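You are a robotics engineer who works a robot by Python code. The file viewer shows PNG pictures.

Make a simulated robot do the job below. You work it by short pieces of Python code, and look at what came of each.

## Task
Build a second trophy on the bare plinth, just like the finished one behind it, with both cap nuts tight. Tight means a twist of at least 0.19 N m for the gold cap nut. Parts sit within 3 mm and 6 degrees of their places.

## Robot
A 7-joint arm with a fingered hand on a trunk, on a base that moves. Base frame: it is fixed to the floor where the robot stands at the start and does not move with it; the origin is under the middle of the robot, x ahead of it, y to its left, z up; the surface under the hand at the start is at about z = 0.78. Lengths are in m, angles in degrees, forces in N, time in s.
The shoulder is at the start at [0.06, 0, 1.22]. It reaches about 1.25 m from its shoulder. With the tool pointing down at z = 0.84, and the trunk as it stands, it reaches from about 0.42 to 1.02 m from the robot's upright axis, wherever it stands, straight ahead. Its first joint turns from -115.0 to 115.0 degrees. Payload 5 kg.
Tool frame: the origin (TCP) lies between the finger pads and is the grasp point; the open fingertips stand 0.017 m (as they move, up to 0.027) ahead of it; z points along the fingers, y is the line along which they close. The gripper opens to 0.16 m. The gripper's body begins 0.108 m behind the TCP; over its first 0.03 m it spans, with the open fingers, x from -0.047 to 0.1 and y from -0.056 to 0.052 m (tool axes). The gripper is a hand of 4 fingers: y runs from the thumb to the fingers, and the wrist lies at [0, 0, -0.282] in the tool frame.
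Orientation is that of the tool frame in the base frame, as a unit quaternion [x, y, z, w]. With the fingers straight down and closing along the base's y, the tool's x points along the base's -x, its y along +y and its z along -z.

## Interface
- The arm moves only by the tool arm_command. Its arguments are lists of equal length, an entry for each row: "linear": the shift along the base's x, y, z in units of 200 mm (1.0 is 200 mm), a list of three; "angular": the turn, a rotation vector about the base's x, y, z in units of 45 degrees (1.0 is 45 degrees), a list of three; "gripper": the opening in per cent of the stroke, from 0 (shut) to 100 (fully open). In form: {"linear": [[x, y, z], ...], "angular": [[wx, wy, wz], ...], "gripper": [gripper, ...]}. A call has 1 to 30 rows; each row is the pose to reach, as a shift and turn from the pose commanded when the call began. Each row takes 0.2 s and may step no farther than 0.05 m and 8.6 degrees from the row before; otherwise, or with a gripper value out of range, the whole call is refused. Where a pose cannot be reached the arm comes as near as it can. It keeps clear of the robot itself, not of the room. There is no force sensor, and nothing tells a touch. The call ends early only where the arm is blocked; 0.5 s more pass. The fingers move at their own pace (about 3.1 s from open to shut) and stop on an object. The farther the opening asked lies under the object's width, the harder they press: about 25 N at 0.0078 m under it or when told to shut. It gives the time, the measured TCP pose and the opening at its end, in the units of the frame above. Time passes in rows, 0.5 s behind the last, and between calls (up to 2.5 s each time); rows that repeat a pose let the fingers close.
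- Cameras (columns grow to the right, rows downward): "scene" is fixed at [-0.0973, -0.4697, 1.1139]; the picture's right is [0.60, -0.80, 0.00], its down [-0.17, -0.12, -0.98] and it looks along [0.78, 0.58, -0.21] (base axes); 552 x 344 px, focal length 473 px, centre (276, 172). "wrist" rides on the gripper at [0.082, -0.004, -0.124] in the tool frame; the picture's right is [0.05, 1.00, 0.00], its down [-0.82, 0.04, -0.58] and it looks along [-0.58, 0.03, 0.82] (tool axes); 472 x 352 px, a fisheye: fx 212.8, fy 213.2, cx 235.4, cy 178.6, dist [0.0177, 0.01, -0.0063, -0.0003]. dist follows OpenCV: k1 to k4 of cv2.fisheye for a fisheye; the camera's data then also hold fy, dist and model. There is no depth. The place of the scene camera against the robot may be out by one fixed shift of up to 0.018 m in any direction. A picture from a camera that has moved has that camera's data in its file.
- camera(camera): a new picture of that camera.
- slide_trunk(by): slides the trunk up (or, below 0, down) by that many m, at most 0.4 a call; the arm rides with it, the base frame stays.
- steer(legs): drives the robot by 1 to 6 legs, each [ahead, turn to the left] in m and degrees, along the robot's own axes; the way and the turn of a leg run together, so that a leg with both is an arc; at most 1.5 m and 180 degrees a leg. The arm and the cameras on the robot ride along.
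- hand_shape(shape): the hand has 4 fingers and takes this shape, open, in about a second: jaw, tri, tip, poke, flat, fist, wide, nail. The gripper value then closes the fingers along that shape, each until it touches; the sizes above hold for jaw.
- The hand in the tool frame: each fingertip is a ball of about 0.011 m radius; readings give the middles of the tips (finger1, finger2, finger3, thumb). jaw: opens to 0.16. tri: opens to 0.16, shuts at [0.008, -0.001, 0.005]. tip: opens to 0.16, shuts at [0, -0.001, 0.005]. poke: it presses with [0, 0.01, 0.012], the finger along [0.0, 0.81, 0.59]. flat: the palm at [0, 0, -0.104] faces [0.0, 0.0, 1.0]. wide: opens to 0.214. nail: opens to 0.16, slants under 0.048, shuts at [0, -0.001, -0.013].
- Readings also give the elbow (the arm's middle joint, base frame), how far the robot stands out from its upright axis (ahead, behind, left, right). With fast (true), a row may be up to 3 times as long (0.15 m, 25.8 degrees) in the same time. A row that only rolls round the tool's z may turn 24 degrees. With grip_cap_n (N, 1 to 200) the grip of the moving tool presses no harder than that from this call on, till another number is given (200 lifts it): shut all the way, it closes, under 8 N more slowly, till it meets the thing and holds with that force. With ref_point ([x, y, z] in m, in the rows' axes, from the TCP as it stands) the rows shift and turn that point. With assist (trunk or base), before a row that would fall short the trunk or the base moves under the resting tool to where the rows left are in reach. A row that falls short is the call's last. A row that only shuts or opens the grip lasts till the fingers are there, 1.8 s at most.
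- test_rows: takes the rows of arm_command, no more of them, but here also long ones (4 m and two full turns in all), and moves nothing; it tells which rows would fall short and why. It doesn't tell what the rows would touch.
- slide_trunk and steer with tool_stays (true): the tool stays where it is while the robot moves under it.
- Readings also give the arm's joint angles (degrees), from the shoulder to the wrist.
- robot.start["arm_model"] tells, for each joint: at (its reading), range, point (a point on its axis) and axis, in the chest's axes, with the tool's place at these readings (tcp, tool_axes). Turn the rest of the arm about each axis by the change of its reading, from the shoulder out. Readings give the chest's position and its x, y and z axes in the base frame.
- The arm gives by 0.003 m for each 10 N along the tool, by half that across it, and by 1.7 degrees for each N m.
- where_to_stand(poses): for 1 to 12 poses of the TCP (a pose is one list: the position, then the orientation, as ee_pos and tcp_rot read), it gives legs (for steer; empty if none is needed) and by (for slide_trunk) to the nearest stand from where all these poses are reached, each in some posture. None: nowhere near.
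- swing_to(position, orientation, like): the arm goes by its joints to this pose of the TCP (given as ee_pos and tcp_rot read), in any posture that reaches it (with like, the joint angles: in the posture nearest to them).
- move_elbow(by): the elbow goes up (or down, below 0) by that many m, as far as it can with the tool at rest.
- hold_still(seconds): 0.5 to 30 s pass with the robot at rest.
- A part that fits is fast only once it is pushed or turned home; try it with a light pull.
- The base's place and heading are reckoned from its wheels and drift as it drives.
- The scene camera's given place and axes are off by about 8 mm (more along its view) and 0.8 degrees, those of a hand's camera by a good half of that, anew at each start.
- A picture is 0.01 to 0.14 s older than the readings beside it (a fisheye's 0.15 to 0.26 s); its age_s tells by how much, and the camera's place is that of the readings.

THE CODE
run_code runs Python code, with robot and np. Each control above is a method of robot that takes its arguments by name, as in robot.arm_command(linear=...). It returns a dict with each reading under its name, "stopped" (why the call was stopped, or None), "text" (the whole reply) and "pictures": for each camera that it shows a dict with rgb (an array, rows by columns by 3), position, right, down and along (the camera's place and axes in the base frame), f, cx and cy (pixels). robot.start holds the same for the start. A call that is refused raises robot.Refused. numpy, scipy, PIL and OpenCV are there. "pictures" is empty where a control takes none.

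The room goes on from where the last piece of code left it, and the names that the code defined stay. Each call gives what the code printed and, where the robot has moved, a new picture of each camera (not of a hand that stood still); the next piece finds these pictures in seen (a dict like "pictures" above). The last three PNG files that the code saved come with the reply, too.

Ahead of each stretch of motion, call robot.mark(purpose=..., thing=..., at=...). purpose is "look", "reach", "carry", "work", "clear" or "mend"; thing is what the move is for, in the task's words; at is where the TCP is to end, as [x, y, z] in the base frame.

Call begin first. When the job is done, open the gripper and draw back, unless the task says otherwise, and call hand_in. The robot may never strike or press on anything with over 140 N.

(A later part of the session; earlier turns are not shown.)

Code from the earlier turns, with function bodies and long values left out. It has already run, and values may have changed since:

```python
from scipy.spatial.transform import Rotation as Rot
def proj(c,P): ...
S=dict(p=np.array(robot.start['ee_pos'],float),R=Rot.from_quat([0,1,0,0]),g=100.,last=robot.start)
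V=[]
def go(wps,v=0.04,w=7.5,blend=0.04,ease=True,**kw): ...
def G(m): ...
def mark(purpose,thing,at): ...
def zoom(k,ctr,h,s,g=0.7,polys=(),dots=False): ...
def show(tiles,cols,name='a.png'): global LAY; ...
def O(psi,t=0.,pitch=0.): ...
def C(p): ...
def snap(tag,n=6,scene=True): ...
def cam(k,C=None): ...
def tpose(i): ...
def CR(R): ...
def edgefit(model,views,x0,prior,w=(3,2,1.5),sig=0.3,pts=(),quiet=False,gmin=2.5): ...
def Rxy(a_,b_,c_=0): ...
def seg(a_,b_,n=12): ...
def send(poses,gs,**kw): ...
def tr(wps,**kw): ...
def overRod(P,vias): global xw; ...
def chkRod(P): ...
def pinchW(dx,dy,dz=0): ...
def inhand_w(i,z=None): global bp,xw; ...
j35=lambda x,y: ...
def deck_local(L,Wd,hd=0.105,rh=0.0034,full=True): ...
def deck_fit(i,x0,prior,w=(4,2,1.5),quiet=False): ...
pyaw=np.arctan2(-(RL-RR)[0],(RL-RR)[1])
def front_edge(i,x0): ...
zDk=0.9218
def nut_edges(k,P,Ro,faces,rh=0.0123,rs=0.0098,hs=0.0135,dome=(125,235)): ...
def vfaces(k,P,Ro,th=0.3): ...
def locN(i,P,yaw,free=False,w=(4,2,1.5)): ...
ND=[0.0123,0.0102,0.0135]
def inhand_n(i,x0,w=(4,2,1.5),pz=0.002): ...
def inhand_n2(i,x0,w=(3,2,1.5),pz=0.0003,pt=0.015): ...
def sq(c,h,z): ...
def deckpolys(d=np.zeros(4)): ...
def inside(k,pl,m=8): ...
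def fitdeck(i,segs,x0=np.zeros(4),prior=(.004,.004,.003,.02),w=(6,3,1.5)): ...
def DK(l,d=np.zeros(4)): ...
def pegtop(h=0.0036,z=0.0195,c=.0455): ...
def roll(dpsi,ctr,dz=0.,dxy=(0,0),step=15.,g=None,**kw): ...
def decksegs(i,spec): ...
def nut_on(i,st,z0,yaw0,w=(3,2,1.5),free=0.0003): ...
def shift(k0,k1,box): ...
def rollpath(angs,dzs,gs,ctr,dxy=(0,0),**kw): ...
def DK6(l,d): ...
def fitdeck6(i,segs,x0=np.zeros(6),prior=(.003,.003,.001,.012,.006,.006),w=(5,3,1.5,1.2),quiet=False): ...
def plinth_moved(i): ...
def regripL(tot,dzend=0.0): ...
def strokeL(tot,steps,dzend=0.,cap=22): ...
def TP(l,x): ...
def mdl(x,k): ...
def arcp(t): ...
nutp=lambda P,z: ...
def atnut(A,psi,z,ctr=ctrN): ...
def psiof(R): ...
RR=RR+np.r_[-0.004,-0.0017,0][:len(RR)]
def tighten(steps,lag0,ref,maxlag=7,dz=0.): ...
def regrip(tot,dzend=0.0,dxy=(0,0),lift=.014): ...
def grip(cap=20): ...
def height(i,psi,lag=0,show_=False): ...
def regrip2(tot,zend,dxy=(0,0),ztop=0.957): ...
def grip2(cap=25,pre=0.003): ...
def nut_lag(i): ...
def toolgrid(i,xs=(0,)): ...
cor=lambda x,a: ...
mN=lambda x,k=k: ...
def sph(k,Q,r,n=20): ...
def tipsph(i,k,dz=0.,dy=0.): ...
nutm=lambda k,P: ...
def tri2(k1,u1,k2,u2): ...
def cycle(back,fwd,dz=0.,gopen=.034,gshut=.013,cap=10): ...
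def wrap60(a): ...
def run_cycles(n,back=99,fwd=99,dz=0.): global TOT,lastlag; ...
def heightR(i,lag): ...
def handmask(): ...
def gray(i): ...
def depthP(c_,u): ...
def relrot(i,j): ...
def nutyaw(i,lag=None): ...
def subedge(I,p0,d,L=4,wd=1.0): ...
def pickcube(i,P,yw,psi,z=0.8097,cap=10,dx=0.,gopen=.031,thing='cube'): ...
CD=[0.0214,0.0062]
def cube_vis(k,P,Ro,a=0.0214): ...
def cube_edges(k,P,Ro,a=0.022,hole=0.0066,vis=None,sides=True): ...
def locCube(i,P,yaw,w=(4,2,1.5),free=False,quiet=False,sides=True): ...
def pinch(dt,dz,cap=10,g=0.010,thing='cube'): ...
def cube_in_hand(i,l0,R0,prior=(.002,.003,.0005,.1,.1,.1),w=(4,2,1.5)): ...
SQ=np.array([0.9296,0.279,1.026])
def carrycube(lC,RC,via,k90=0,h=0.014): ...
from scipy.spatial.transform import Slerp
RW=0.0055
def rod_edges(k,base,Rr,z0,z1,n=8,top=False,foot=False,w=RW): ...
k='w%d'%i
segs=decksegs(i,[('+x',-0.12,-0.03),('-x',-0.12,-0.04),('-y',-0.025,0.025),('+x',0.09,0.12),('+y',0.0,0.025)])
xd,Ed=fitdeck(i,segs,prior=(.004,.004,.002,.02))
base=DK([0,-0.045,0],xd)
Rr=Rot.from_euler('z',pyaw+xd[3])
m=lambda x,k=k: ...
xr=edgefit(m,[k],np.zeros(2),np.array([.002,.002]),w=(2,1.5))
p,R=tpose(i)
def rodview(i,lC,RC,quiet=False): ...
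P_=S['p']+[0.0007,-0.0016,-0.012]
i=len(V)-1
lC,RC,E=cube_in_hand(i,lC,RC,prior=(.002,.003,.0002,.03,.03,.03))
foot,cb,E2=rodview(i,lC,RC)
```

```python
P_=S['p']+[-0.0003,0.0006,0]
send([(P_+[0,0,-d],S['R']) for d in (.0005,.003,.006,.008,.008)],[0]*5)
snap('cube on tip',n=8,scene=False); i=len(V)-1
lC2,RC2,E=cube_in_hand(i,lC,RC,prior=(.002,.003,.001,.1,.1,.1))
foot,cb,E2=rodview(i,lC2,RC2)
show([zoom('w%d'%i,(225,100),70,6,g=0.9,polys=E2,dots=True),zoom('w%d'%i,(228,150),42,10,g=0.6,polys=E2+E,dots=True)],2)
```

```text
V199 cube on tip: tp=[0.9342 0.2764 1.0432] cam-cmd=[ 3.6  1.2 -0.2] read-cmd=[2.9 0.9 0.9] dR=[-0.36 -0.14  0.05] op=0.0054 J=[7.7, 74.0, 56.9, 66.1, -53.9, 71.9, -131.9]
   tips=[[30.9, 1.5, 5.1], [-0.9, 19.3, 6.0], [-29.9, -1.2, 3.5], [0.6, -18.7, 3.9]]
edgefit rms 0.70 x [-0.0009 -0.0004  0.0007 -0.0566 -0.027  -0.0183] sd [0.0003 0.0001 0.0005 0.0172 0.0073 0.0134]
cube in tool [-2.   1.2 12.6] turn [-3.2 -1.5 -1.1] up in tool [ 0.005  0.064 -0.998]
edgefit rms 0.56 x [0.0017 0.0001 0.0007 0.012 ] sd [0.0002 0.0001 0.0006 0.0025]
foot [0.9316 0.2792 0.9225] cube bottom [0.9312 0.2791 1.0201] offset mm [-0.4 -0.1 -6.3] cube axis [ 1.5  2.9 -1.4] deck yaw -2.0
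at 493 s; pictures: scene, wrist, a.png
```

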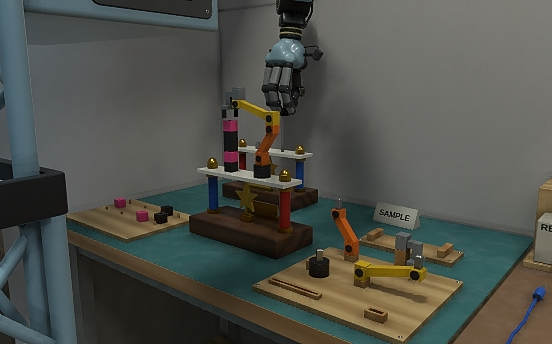

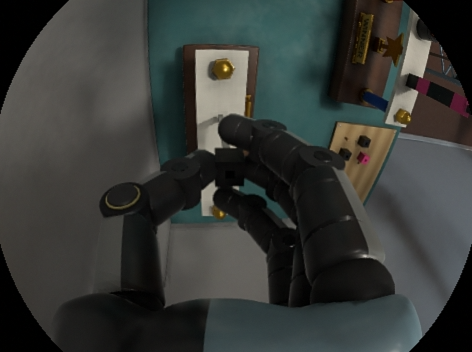

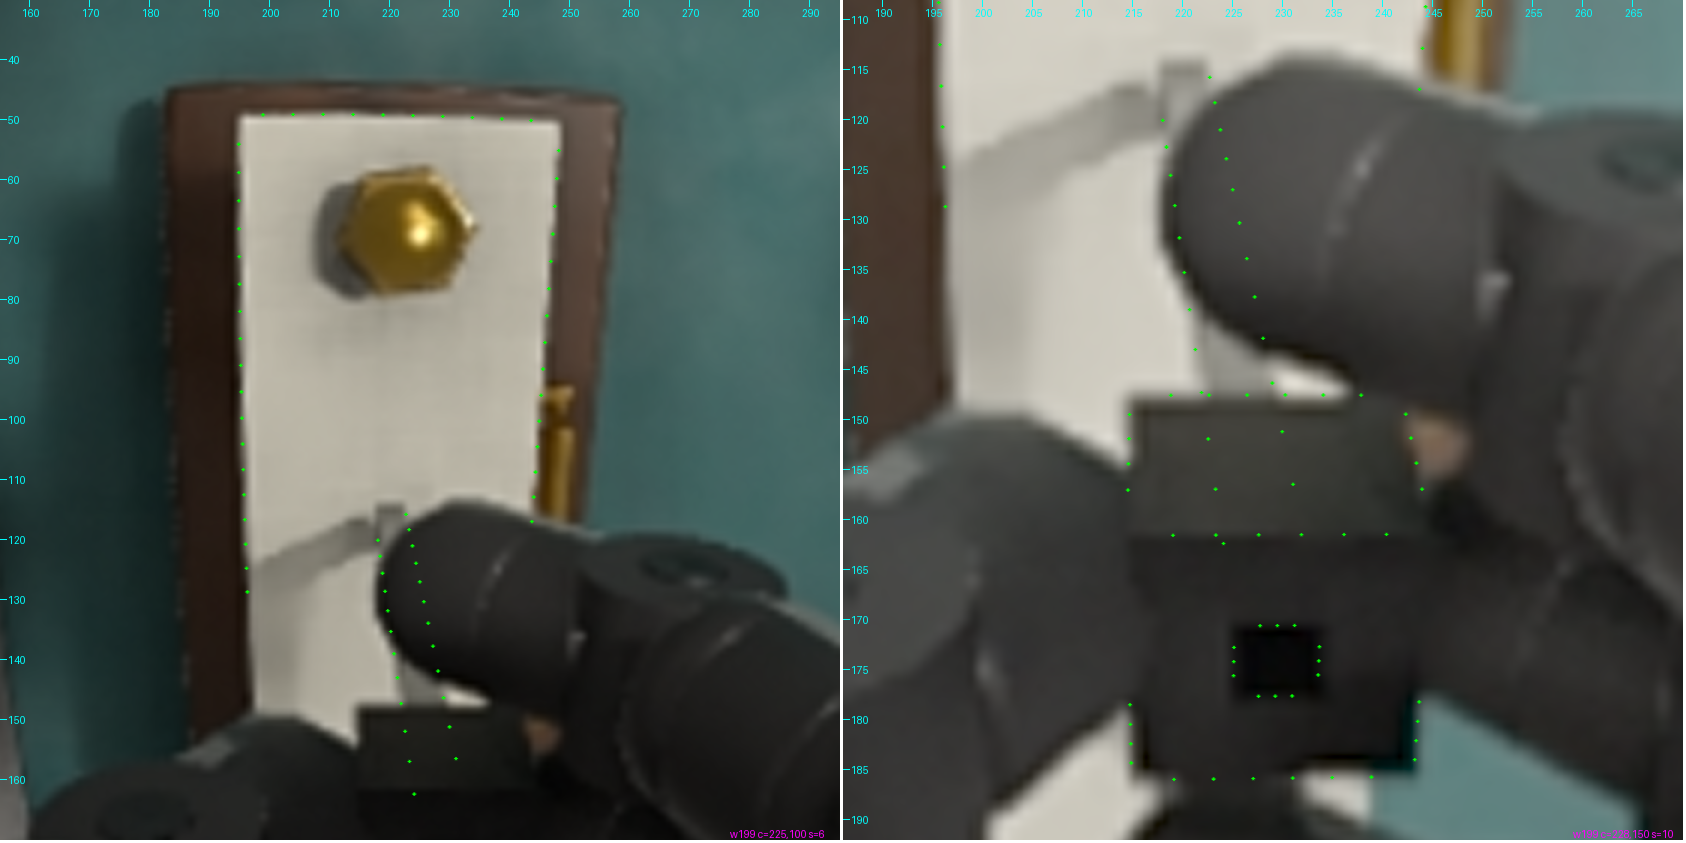

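```python
def slide_down(dist,dxy=(0,0),g=0.,v=0.016,**kw):
    P_=S['p'].copy(); n=max(3,int(np.ceil(dist/v))+2); stp=np.ones(n); stp[0]=.5; stp[-2]=.6; stp[-1]=.2; u=np.cumsum(stp)/stp.sum()
    send([(P_+t*np.r_[dxy,-dist],S['R']) for t in u],[G(g)]*n,**kw)
slide_down(0.0955,(0.0003,0))
snap('cube down',n=8); i=len(V)-1
lC2,RC2,E=cube_in_hand(i,lC2,RC2,prior=(.002,.003,.001,.1,.1,.1))
p,R=tpose(i); print(p+R.apply(lC2+RC2.apply([0,0,-CD[0]/2])))
show([zoom('w%d'%i,(228,150),60,7,g=0.6,polys=E,dots=True)],1)
```

```text
V200 cube down: tp=[0.9342 0.2762 0.9476] cam-cmd=[ 3.2  1.  -0.3] read-cmd=[ 3.   2.1 -0.7] dR=[-0.08 -0.37 -0.02] op=0.0038 J=[6.3, 80.1, 53.9, 64.3, -56.7, 66.3, -132.0]
   tips=[[29.3, 0.6, 4.3], [-0.9, 19.3, 6.0], [-30.0, -2.1, 4.0], [-0.5, -18.7, 4.4]]
edgefit rms 0.90 x [ 0.0008  0.      0.     -0.0096  0.048   0.0027] sd [0.0003 0.0001 0.0005 0.0184 0.0102 0.0145]
cube in tool [-1.3  1.2 12.7] turn [-0.6  2.7  0.2] up in tool [-0.043  0.054 -0.998]
[0.9311 0.2778 0.9245]
at 495 s; pictures: scene, wrist, a.png
```

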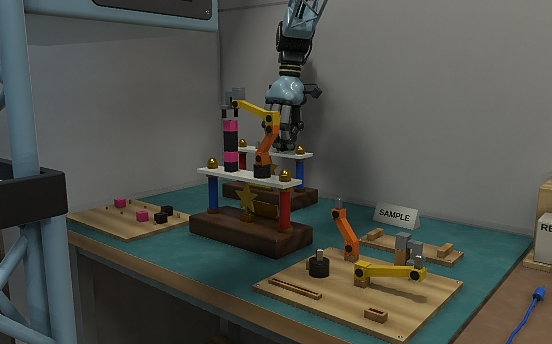

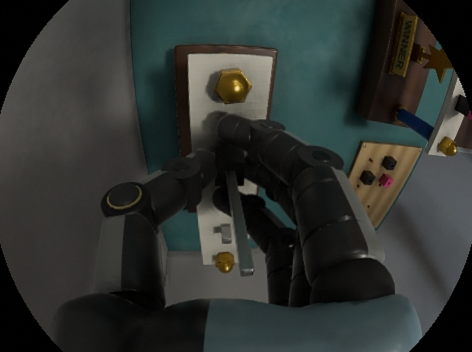

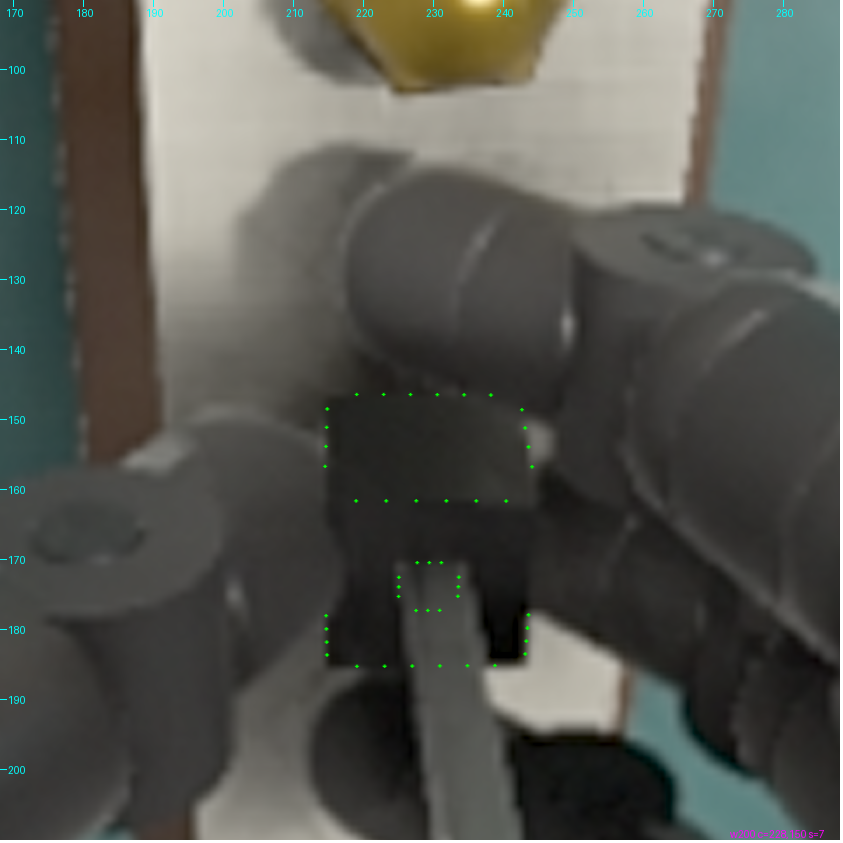

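```python
mark('clear','first black cube',[0.91,0.25,1.07])
P_=S['p'].copy()
send([(P_+[0,0,-.001],S['R']),(P_+[0,0,-.001],S['R']),(P_+[0,0,.004],S['R'])],[G(.022),G(.032),G(.034)])
snap('cube released',n=4,scene=False)
wps=[(P_+[0,0,.04],S['R'],G(.036)),(np.array([P_[0]-.002,P_[1],1.056]),CR(O(90,-3)),None),(np.array([0.905,0.235,1.072]),CR(O(112,-3)),G(.06))]
print(tr(wps)); go(wps,v=0.04,w=7,blend=0.02)
snap('above right nut',n=6); i=len(V)-1
print(S['last']['text'])
show([zoom('w%d'%(i-1),(228,150),60,7,g=0.6),zoom('w%d'%i,SQ-[0,0,.09],60,7,g=0.6)],2)
```

```text
V201 cube released: tp=[0.9353 0.2755 0.9508] cam-cmd=[ 4.3  0.3 -1.1] read-cmd=[ 3.7  0.2 -0.8] dR=[-0.04 -0.5   0.01] op=0.0356 J=[6.3, 79.9, 53.9, 64.2, -56.5, 66.5, -132.2]
   tips=[[30.0, 27.4, 7.2], [0.1, 28.4, 5.6], [-29.8, 27.2, 5.8], [-0.5, -29.5, 4.0]]
every row is in reach (7 rows)
V202 above right nut: tp=[0.9075 0.2368 1.0696] cam-cmd=[ 2.5  1.8 -2.4] read-cmd=[ 0.5  1.4 -1.6] dR=[-0.   -0.51  0.17] op=0.0588 J=[14.0, 68.9, 59.2, 78.6, -59.3, 68.9, -149.8]
   tips=[[30.5, 40.2, 5.9], [0.3, 41.1, 6.0], [-29.3, 39.9, 6.3], [-0.5, -42.2, 4.0]]
time: 498.7
ee_pos: [0.9055, 0.2364, 1.0704]
tcp_rot: [0.828, -0.56, -0.013, 0.02]
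opening: 0.0588
shape: jaw
fingertips: [[0.0305, 0.0402, 0.0059], [0.0003, 0.0411, 0.006], [-0.0293, 0.0399, 0.0063], [-0.0005, -0.0422, 0.004]]
joint angles: [14.0, 68.9, 59.2, 78.6, -59.3, 68.9, -149.8]
elbow: [0.6268, -0.0764, 1.5145]
joints allow a turn about the tool's z of: [360.0, -20.0]
trunk travel left (down, up): [-0.712, 0.278]
robot x, y, heading: [0.0971, -0.0004, 0.1]
stands out: [0.899, 0.31, 0.35, 0.35]
chest position: [0.0986, -0.0003, 1.3567]
chest axes: [[1.0, 0.0007, -0.0004], [-0.0007, 1.0, -0.0002], [0.0004, 0.0002, 1.0]]
at 499 s; pictures: scene, wrist, a.png
```

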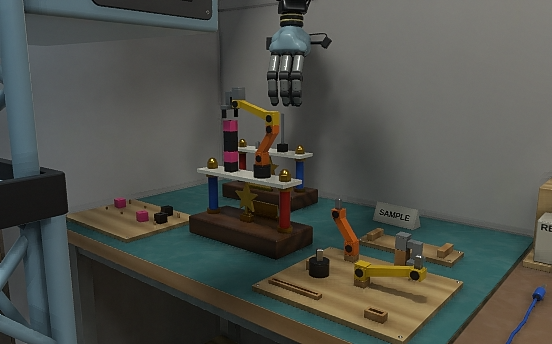

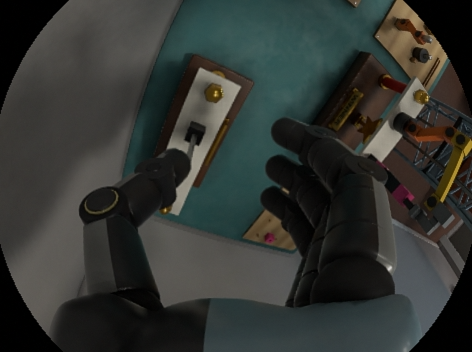

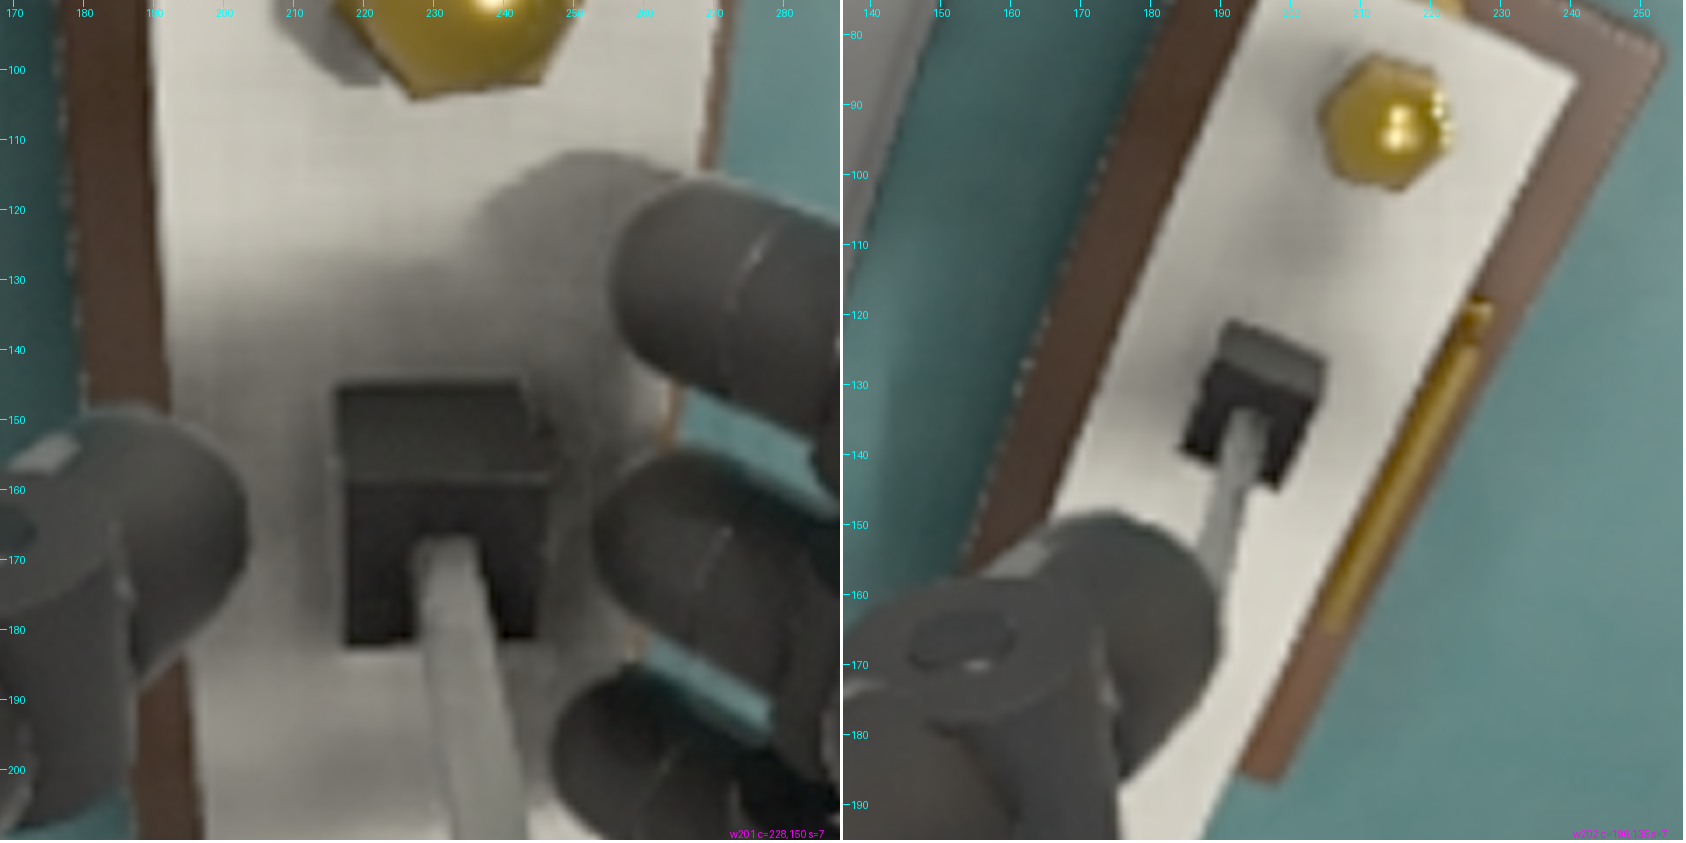

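```python
mark('reach','right gold cap nut: pinch on its flats',[RR[0],RR[1],0.927])
r=robot.hand_shape(shape='nail'); S['last']=r; S['g']=100.
S['off']=np.array([0.0025,0.0015,-0.001])
RRn=np.array([0.9283,0.2188]); ctrL=(0.0,-0.002)
Rw=O(125,-2); pe=C(np.r_[RRn,0.954])-Rw.apply([*ctrL,0])*[1,1,0]
wps=[(np.r_[pe[:2],1.06],CR(Rw),G(.11)),(np.r_[pe[:2],1.0],CR(Rw),G(.05)),(pe,CR(Rw),G(.036))]
print(tr(wps)); go(wps,v=0.016,w=6,blend=0.015)
snap('nail over right nut',n=6); i=len(V)-1
x,E=nut_on(i,np.r_[RRn,zDk],0,4.5,free=0.003); p,R=tpose(i); Pn=np.r_[RRn+x[2:4],zDk+x[0]]; print(Pn,np.degrees(x[1]),'in tool',R.inv().apply(Pn-p)*1000)
show([zoom('w%d'%i,(228,165),45,9,g=0.6,polys=E,dots=True)],1)
```

```text
every row is in reach (6 rows)
V203 nail over right nut: tp=[0.9276 0.2163 0.9544] cam-cmd=[ 3.4  0.1 -0.6] read-cmd=[ 2.6  0.7 -0.2] dR=[-0.09 -0.2   0.16] op=0.0437 J=[13.5, 78.3, 56.5, 74.5, -66.7, 64.2, -163.2]
   tips=[[29.7, 124.7, -14.5], [0.0, 28.0, -11.9], [-30.0, 124.3, -15.0], [-0.1, -33.2, -11.7]]
edgefit rms 0.68 x [-0.0016  0.1138  0.0012 -0.0002] sd [0.0006 0.0279 0.0002 0.0003]
[0.9295 0.2186 0.9202] 6.518745838900024 in tool [-0.7682 -4.1297 34.0951]
at 502 s; pictures: scene, wrist, a.png
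```

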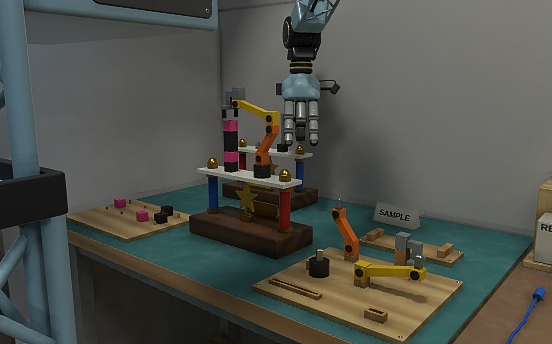

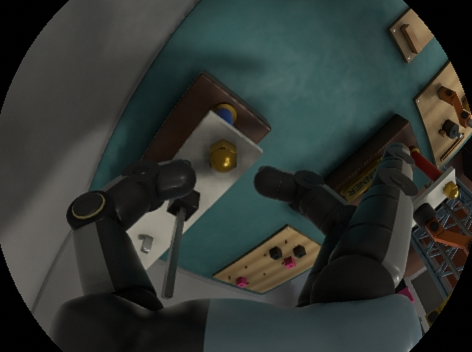

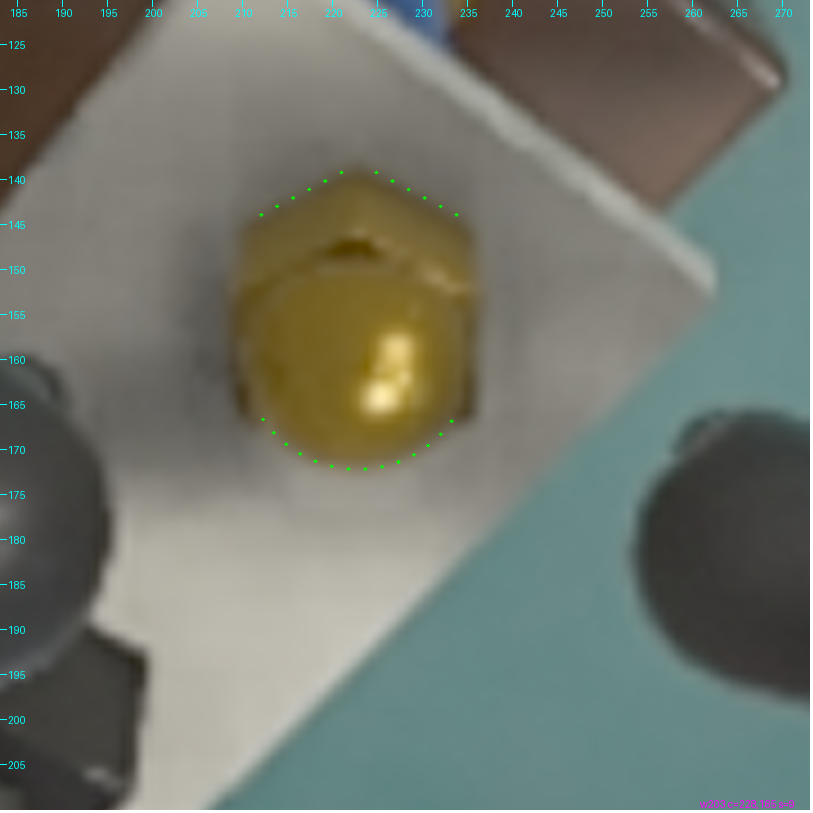

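```python
d=S['R'].apply([0.0,-0.0016,0])*[1,1,0]; P_=S['p']+d+[0,0,-0.0278]
mark('work','right gold cap nut: final tightening',P_+S['off'])
send([(P_+[0,0,h],S['R']) for h in (.021,.011,.004,.001,0)],[G(.034),G(.032),G(.030),G(.028),G(.027)])
print(S['last']['ee_pos'],(np.array(S['last']['fingertips'])*1000).round(1).tolist())
snap('nail at nut',n=4,scene=False); i=len(V)-1
x,E=nut_on(i,np.r_[Pn[:2],zDk],0,6,free=0.003); p,R=tpose(i); Pn=np.r_[Pn[:2]+x[2:4],zDk+x[0]]; print(Pn,np.degrees(x[1]),'in tool',R.inv().apply(Pn-p)*1000)
show([zoom('w%d'%i,(228,175),45,9,g=0.6,polys=E,dots=True)],1)
```

```text
[0.9278, 0.2177, 0.9264] [[29.7, 124.7, -14.5], [0.6, 23.1, -11.6], [-30.7, 123.1, -13.2], [-0.5, -28.0, -14.0]]
V204 nail at nut: tp=[0.928  0.2161 0.9273] cam-cmd=[ 2.5 -0.9  0.1] read-cmd=[ 2.3  0.6 -0.8] dR=[-0.03 -0.14  0.2 ] op=0.0289 J=[12.6, 80.1, 55.2, 73.1, -67.3, 62.7, -163.5]
   tips=[[29.7, 124.7, -14.5], [0.6, 23.1, -11.6], [-30.7, 123.1, -13.2], [-0.5, -28.0, -14.0]]
edgefit rms 0.54 x [-0.0018  0.1107 -0.0011 -0.0002] sd [0.0004 0.0241 0.0002 0.0003]
[0.9284 0.2184 0.92  ] 6.343400443741056 in tool [-1.5947 -1.8916  7.2363]
at 504 s; pictures: scene, wrist, a.png
```

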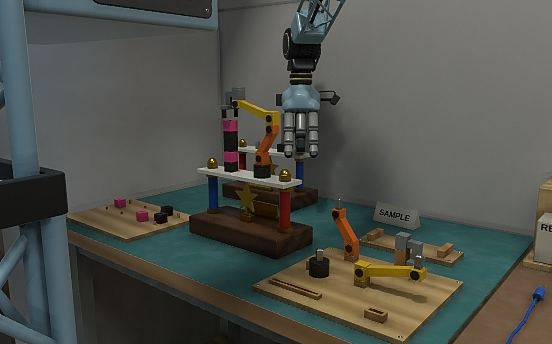

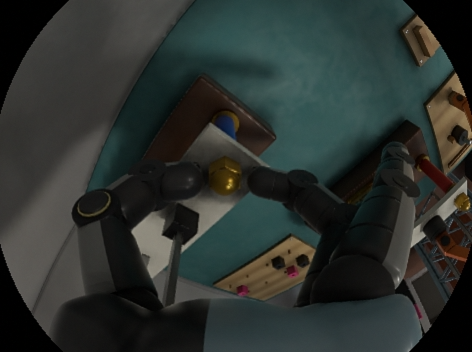

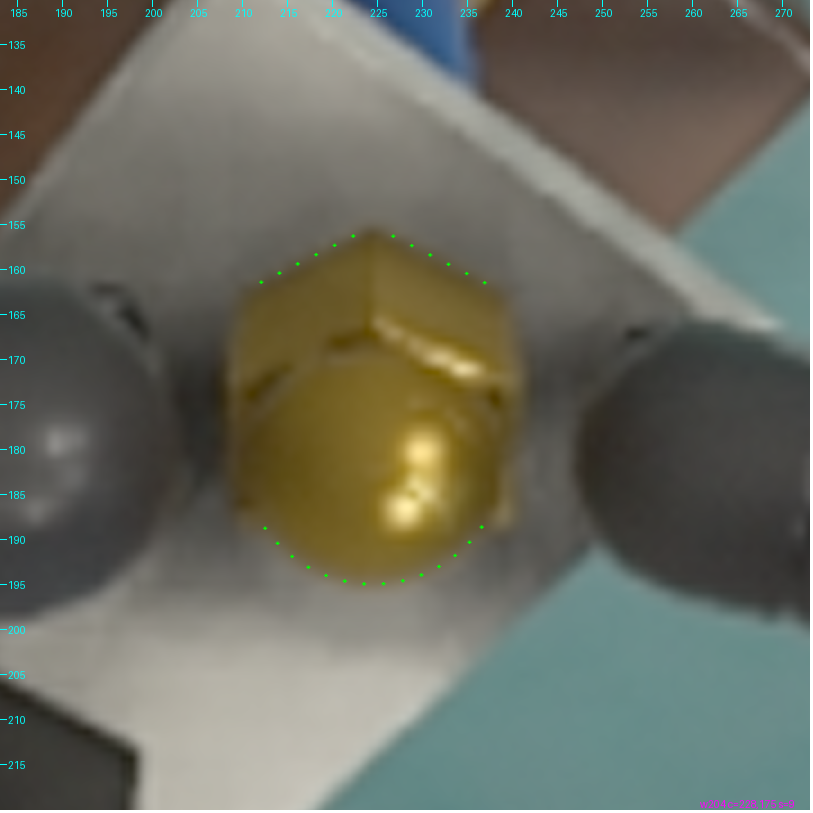

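```python
p,R=tpose(i); print(proj(cam('w%d'%i),p+R.apply(V[i]['tips'][[1,3]])))
d=S['R'].apply([-0.0013,0,0])*[1,1,0]; P_=S['p']+d+[0,0,-0.0012]
send([(P_,S['R'])]*6,[G(.022),G(.003),G(0),G(0),G(0),G(0)],grip_cap_n=200)
snap('nail gripped',n=4); i=len(V)-1
show([zoom('w%d'%j,(226,175),35,12,g=0.6) for j in (i-1,i)],2)
```

```text
[[260.6273 183.6632]
 [184.5545 184.0385]]
V205 nail gripped: tp=[0.9295 0.2191 0.9258] cam-cmd=[ 4.8  0.9 -0.2] read-cmd=[ 4.6  1.3 -1. ] dR=[ 0.01 -0.28  0.28] op=0.0174 J=[12.4, 80.3, 55.1, 72.9, -67.4, 62.6, -163.6]
   tips=[[29.9, 107.1, -1.3], [-0.1, 19.3, -11.8], [-29.6, 102.4, 3.2], [0.3, -21.9, -14.3]]
at 506 s; pictures: scene, wrist, a.png
```

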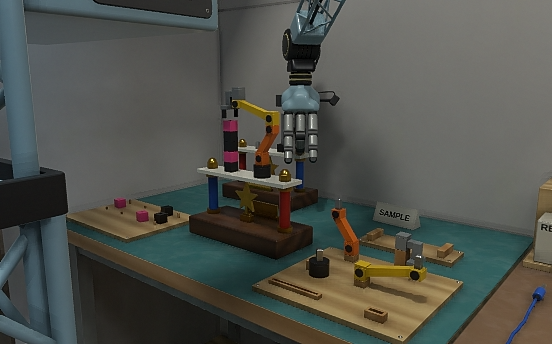

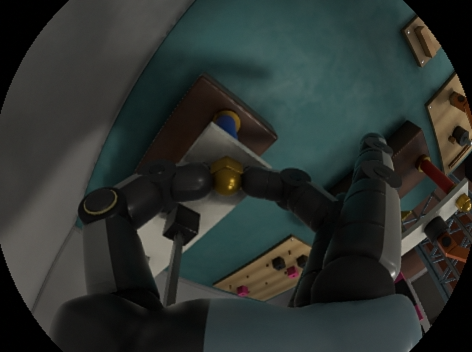

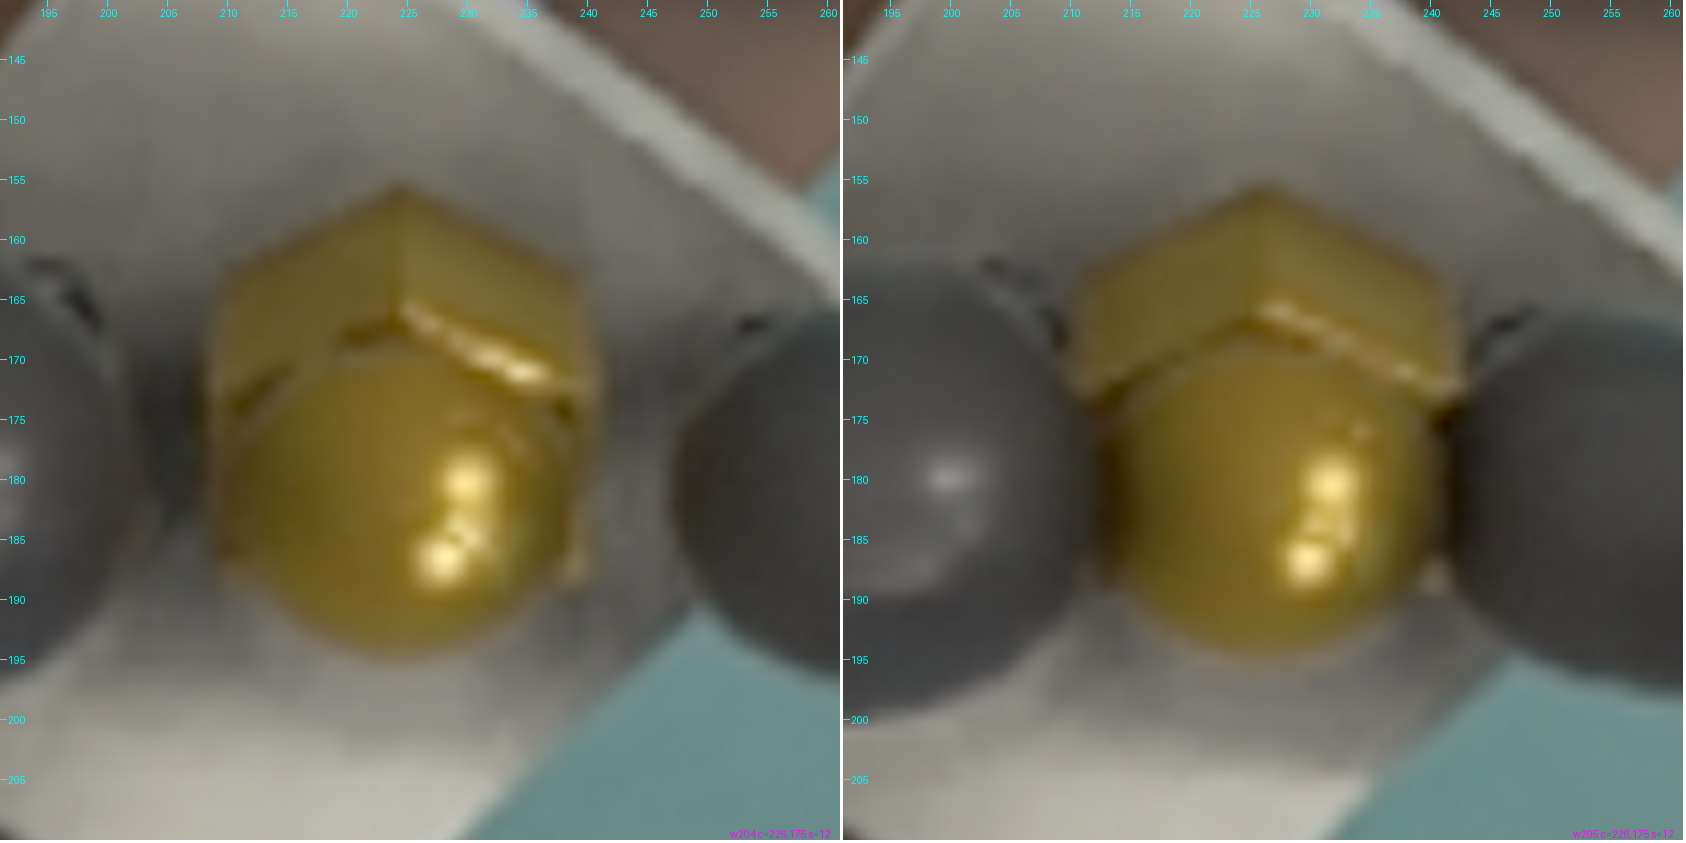

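```python
def twist(d,ctr=(0,-0.0012,-0.005),step=7.,dz=0.,g=None,dxy=(0,0)):
    n=max(1,int(np.ceil(abs(d)/step))); A=S['p']+S['R'].apply(ctr); ps=[]
    for t in np.arange(1,n+1)/n:
        R=Rot.from_euler('z',d*t,degrees=True)*S['R']; ps.append((A-R.apply(ctr)+t*np.r_[dxy,dz],R))
    return send(ps,[S['g'] if g is None else g]*n)
def nutfit(i,Pn,yaw,q=True):
    k='w%d'%i; st=np.r_[Pn[:2],zDk]; fs=vfaces(k,st,Rxy(0,0,np.radians(yaw)),0.55)
    def m(x,k=k):
        P=st+np.r_[x[2:4],x[0]]; Ro=Rxy(0,0,x[1]); return nut_edges(k,P,Ro,fs,*ND,dome=(135,225))
    x=edgefit(m,[k],np.array([-.0015,np.radians(yaw),0,0]),np.array([.001,.3,.003,.003]),w=(3,2,1.5),quiet=q)
    p,R=tpose(i); P=st+np.r_[x[2:4],x[0]]; print('   nut yaw %.1f'%np.degrees(x[1]),'psi %.1f'%psiof(R),'in tool',(R.inv().apply(P-p)*1000).round(1)); return P,np.degrees(x[1]),m(x)
iref=205
twist(-13); snap('twist',n=4); i=len(V)-1
print('plinth',shift('s%d'%iref,'s%d'%i,(298,183,324,210))[0])
Pn,yn,E=nutfit(i,Pn,0)
show([zoom('w%d'%(i-1),(226,175),35,12,g=0.6),zoom('w%d'%i,(226,175),35,12,g=0.6,polys=E,dots=True)],2)
```

```text
V206 twist: tp=[0.9269 0.2206 0.9254] cam-cmd=[ 2.3  2.2 -0.6] read-cmd=[ 3.4  1.5 -0.2] dR=[-0.22 -0.33  0.26] op=0.0169 J=[12.2, 79.5, 54.3, 73.1, -65.9, 61.9, -150.9]
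   tips=[[29.9, 107.1, -1.3], [-0.1, 19.3, -11.8], [-30.0, 106.1, 0.4], [0.3, -21.9, -14.3]]
plinth [-0.11 -0.05]
   nut yaw 5.9 psi 112.0 in tool [ 0.6 -0.7  7.4]
at 507 s; pictures: scene, wrist, a.png
```

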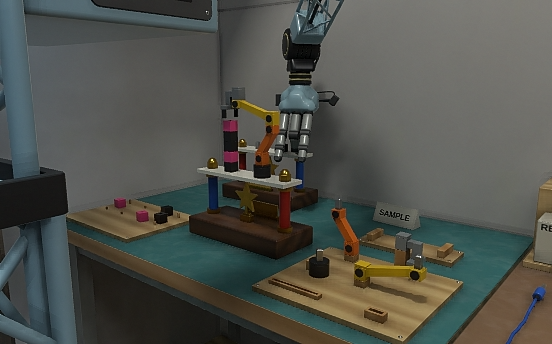

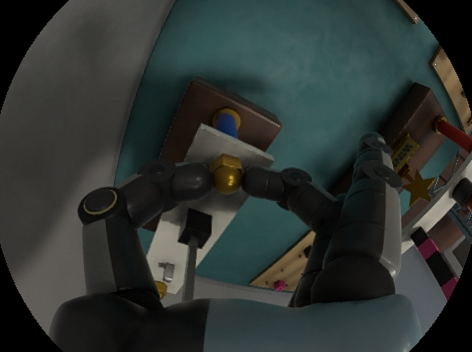

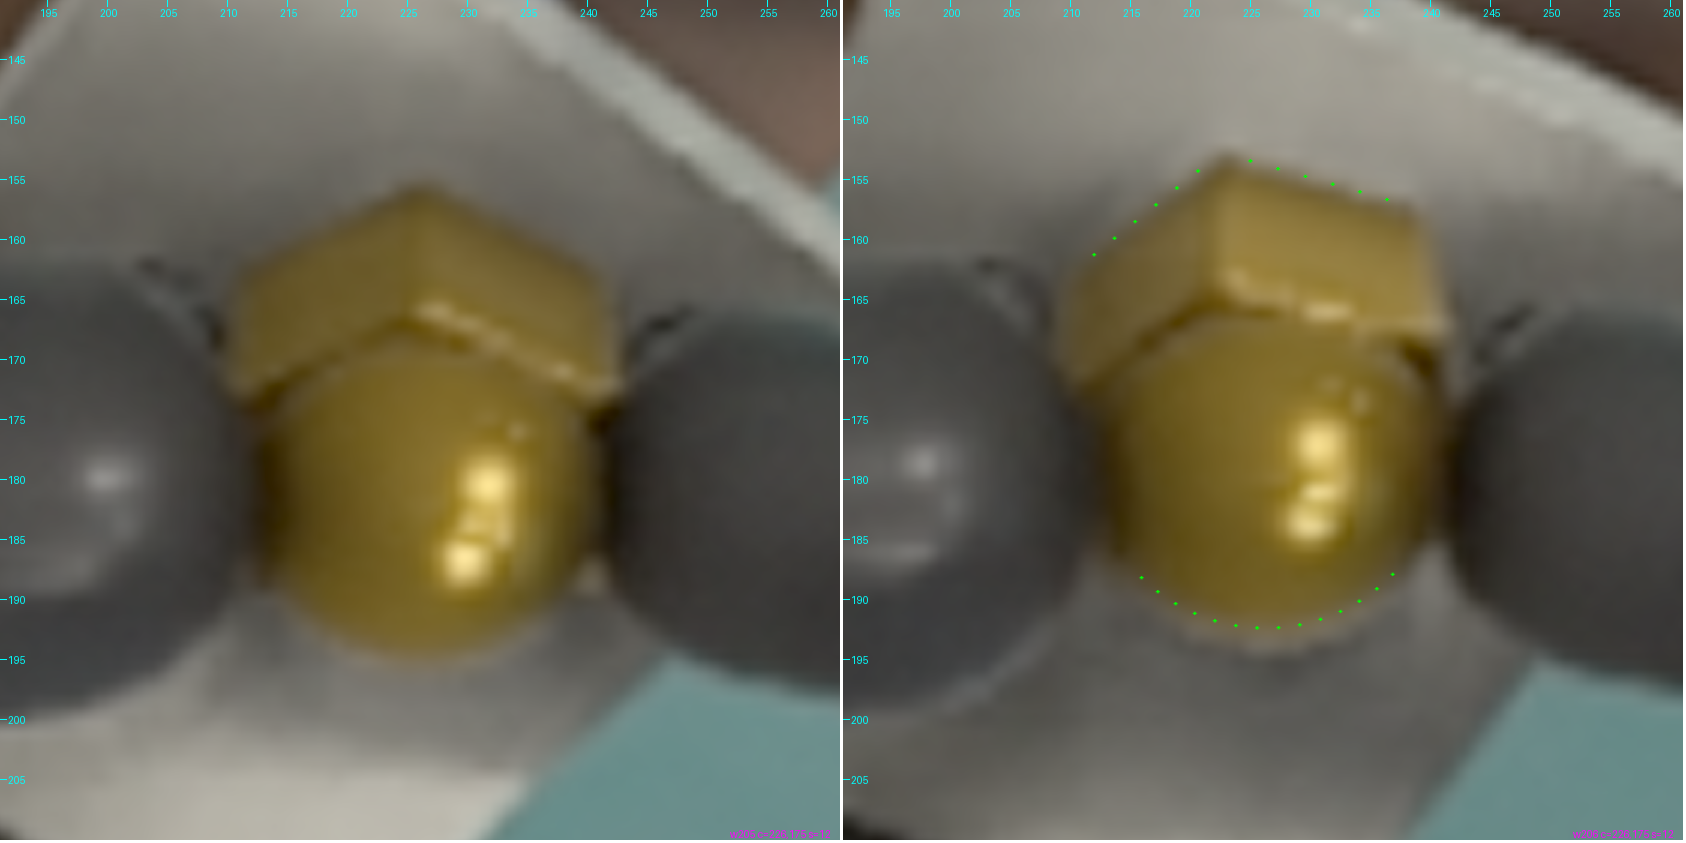

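```python
twist(-14); snap('twist',n=4); i=len(V)-1
print('plinth',shift('s%d'%iref,'s%d'%i,(298,183,324,210))[0])
Pn,yn,E=nutfit(i,Pn,3)
show([zoom('w%d'%(i-1),(226,175),35,12,g=0.6),zoom('w%d'%i,(226,175),35,12,g=0.6,polys=E,dots=True)],2)
```

```text
V207 twist: tp=[0.9282 0.2235 0.9248] cam-cmd=[ 3.7  4.8 -1.2] read-cmd=[ 3.8  4.3 -0.9] dR=[-0.23 -0.12  0.49] op=0.0169 J=[11.4, 78.8, 52.5, 72.8, -63.5, 60.7, -138.2]
   tips=[[29.9, 107.1, -1.3], [-0.4, 18.1, -12.1], [-30.0, 106.1, 0.4], [0.3, -21.9, -14.3]]
plinth [-0.09 -0.14]
   nut yaw 2.6 psi 98.2 in tool [ 4.3 -0.6  4.2]
at 507 s; pictures: scene, wrist, a.png
```

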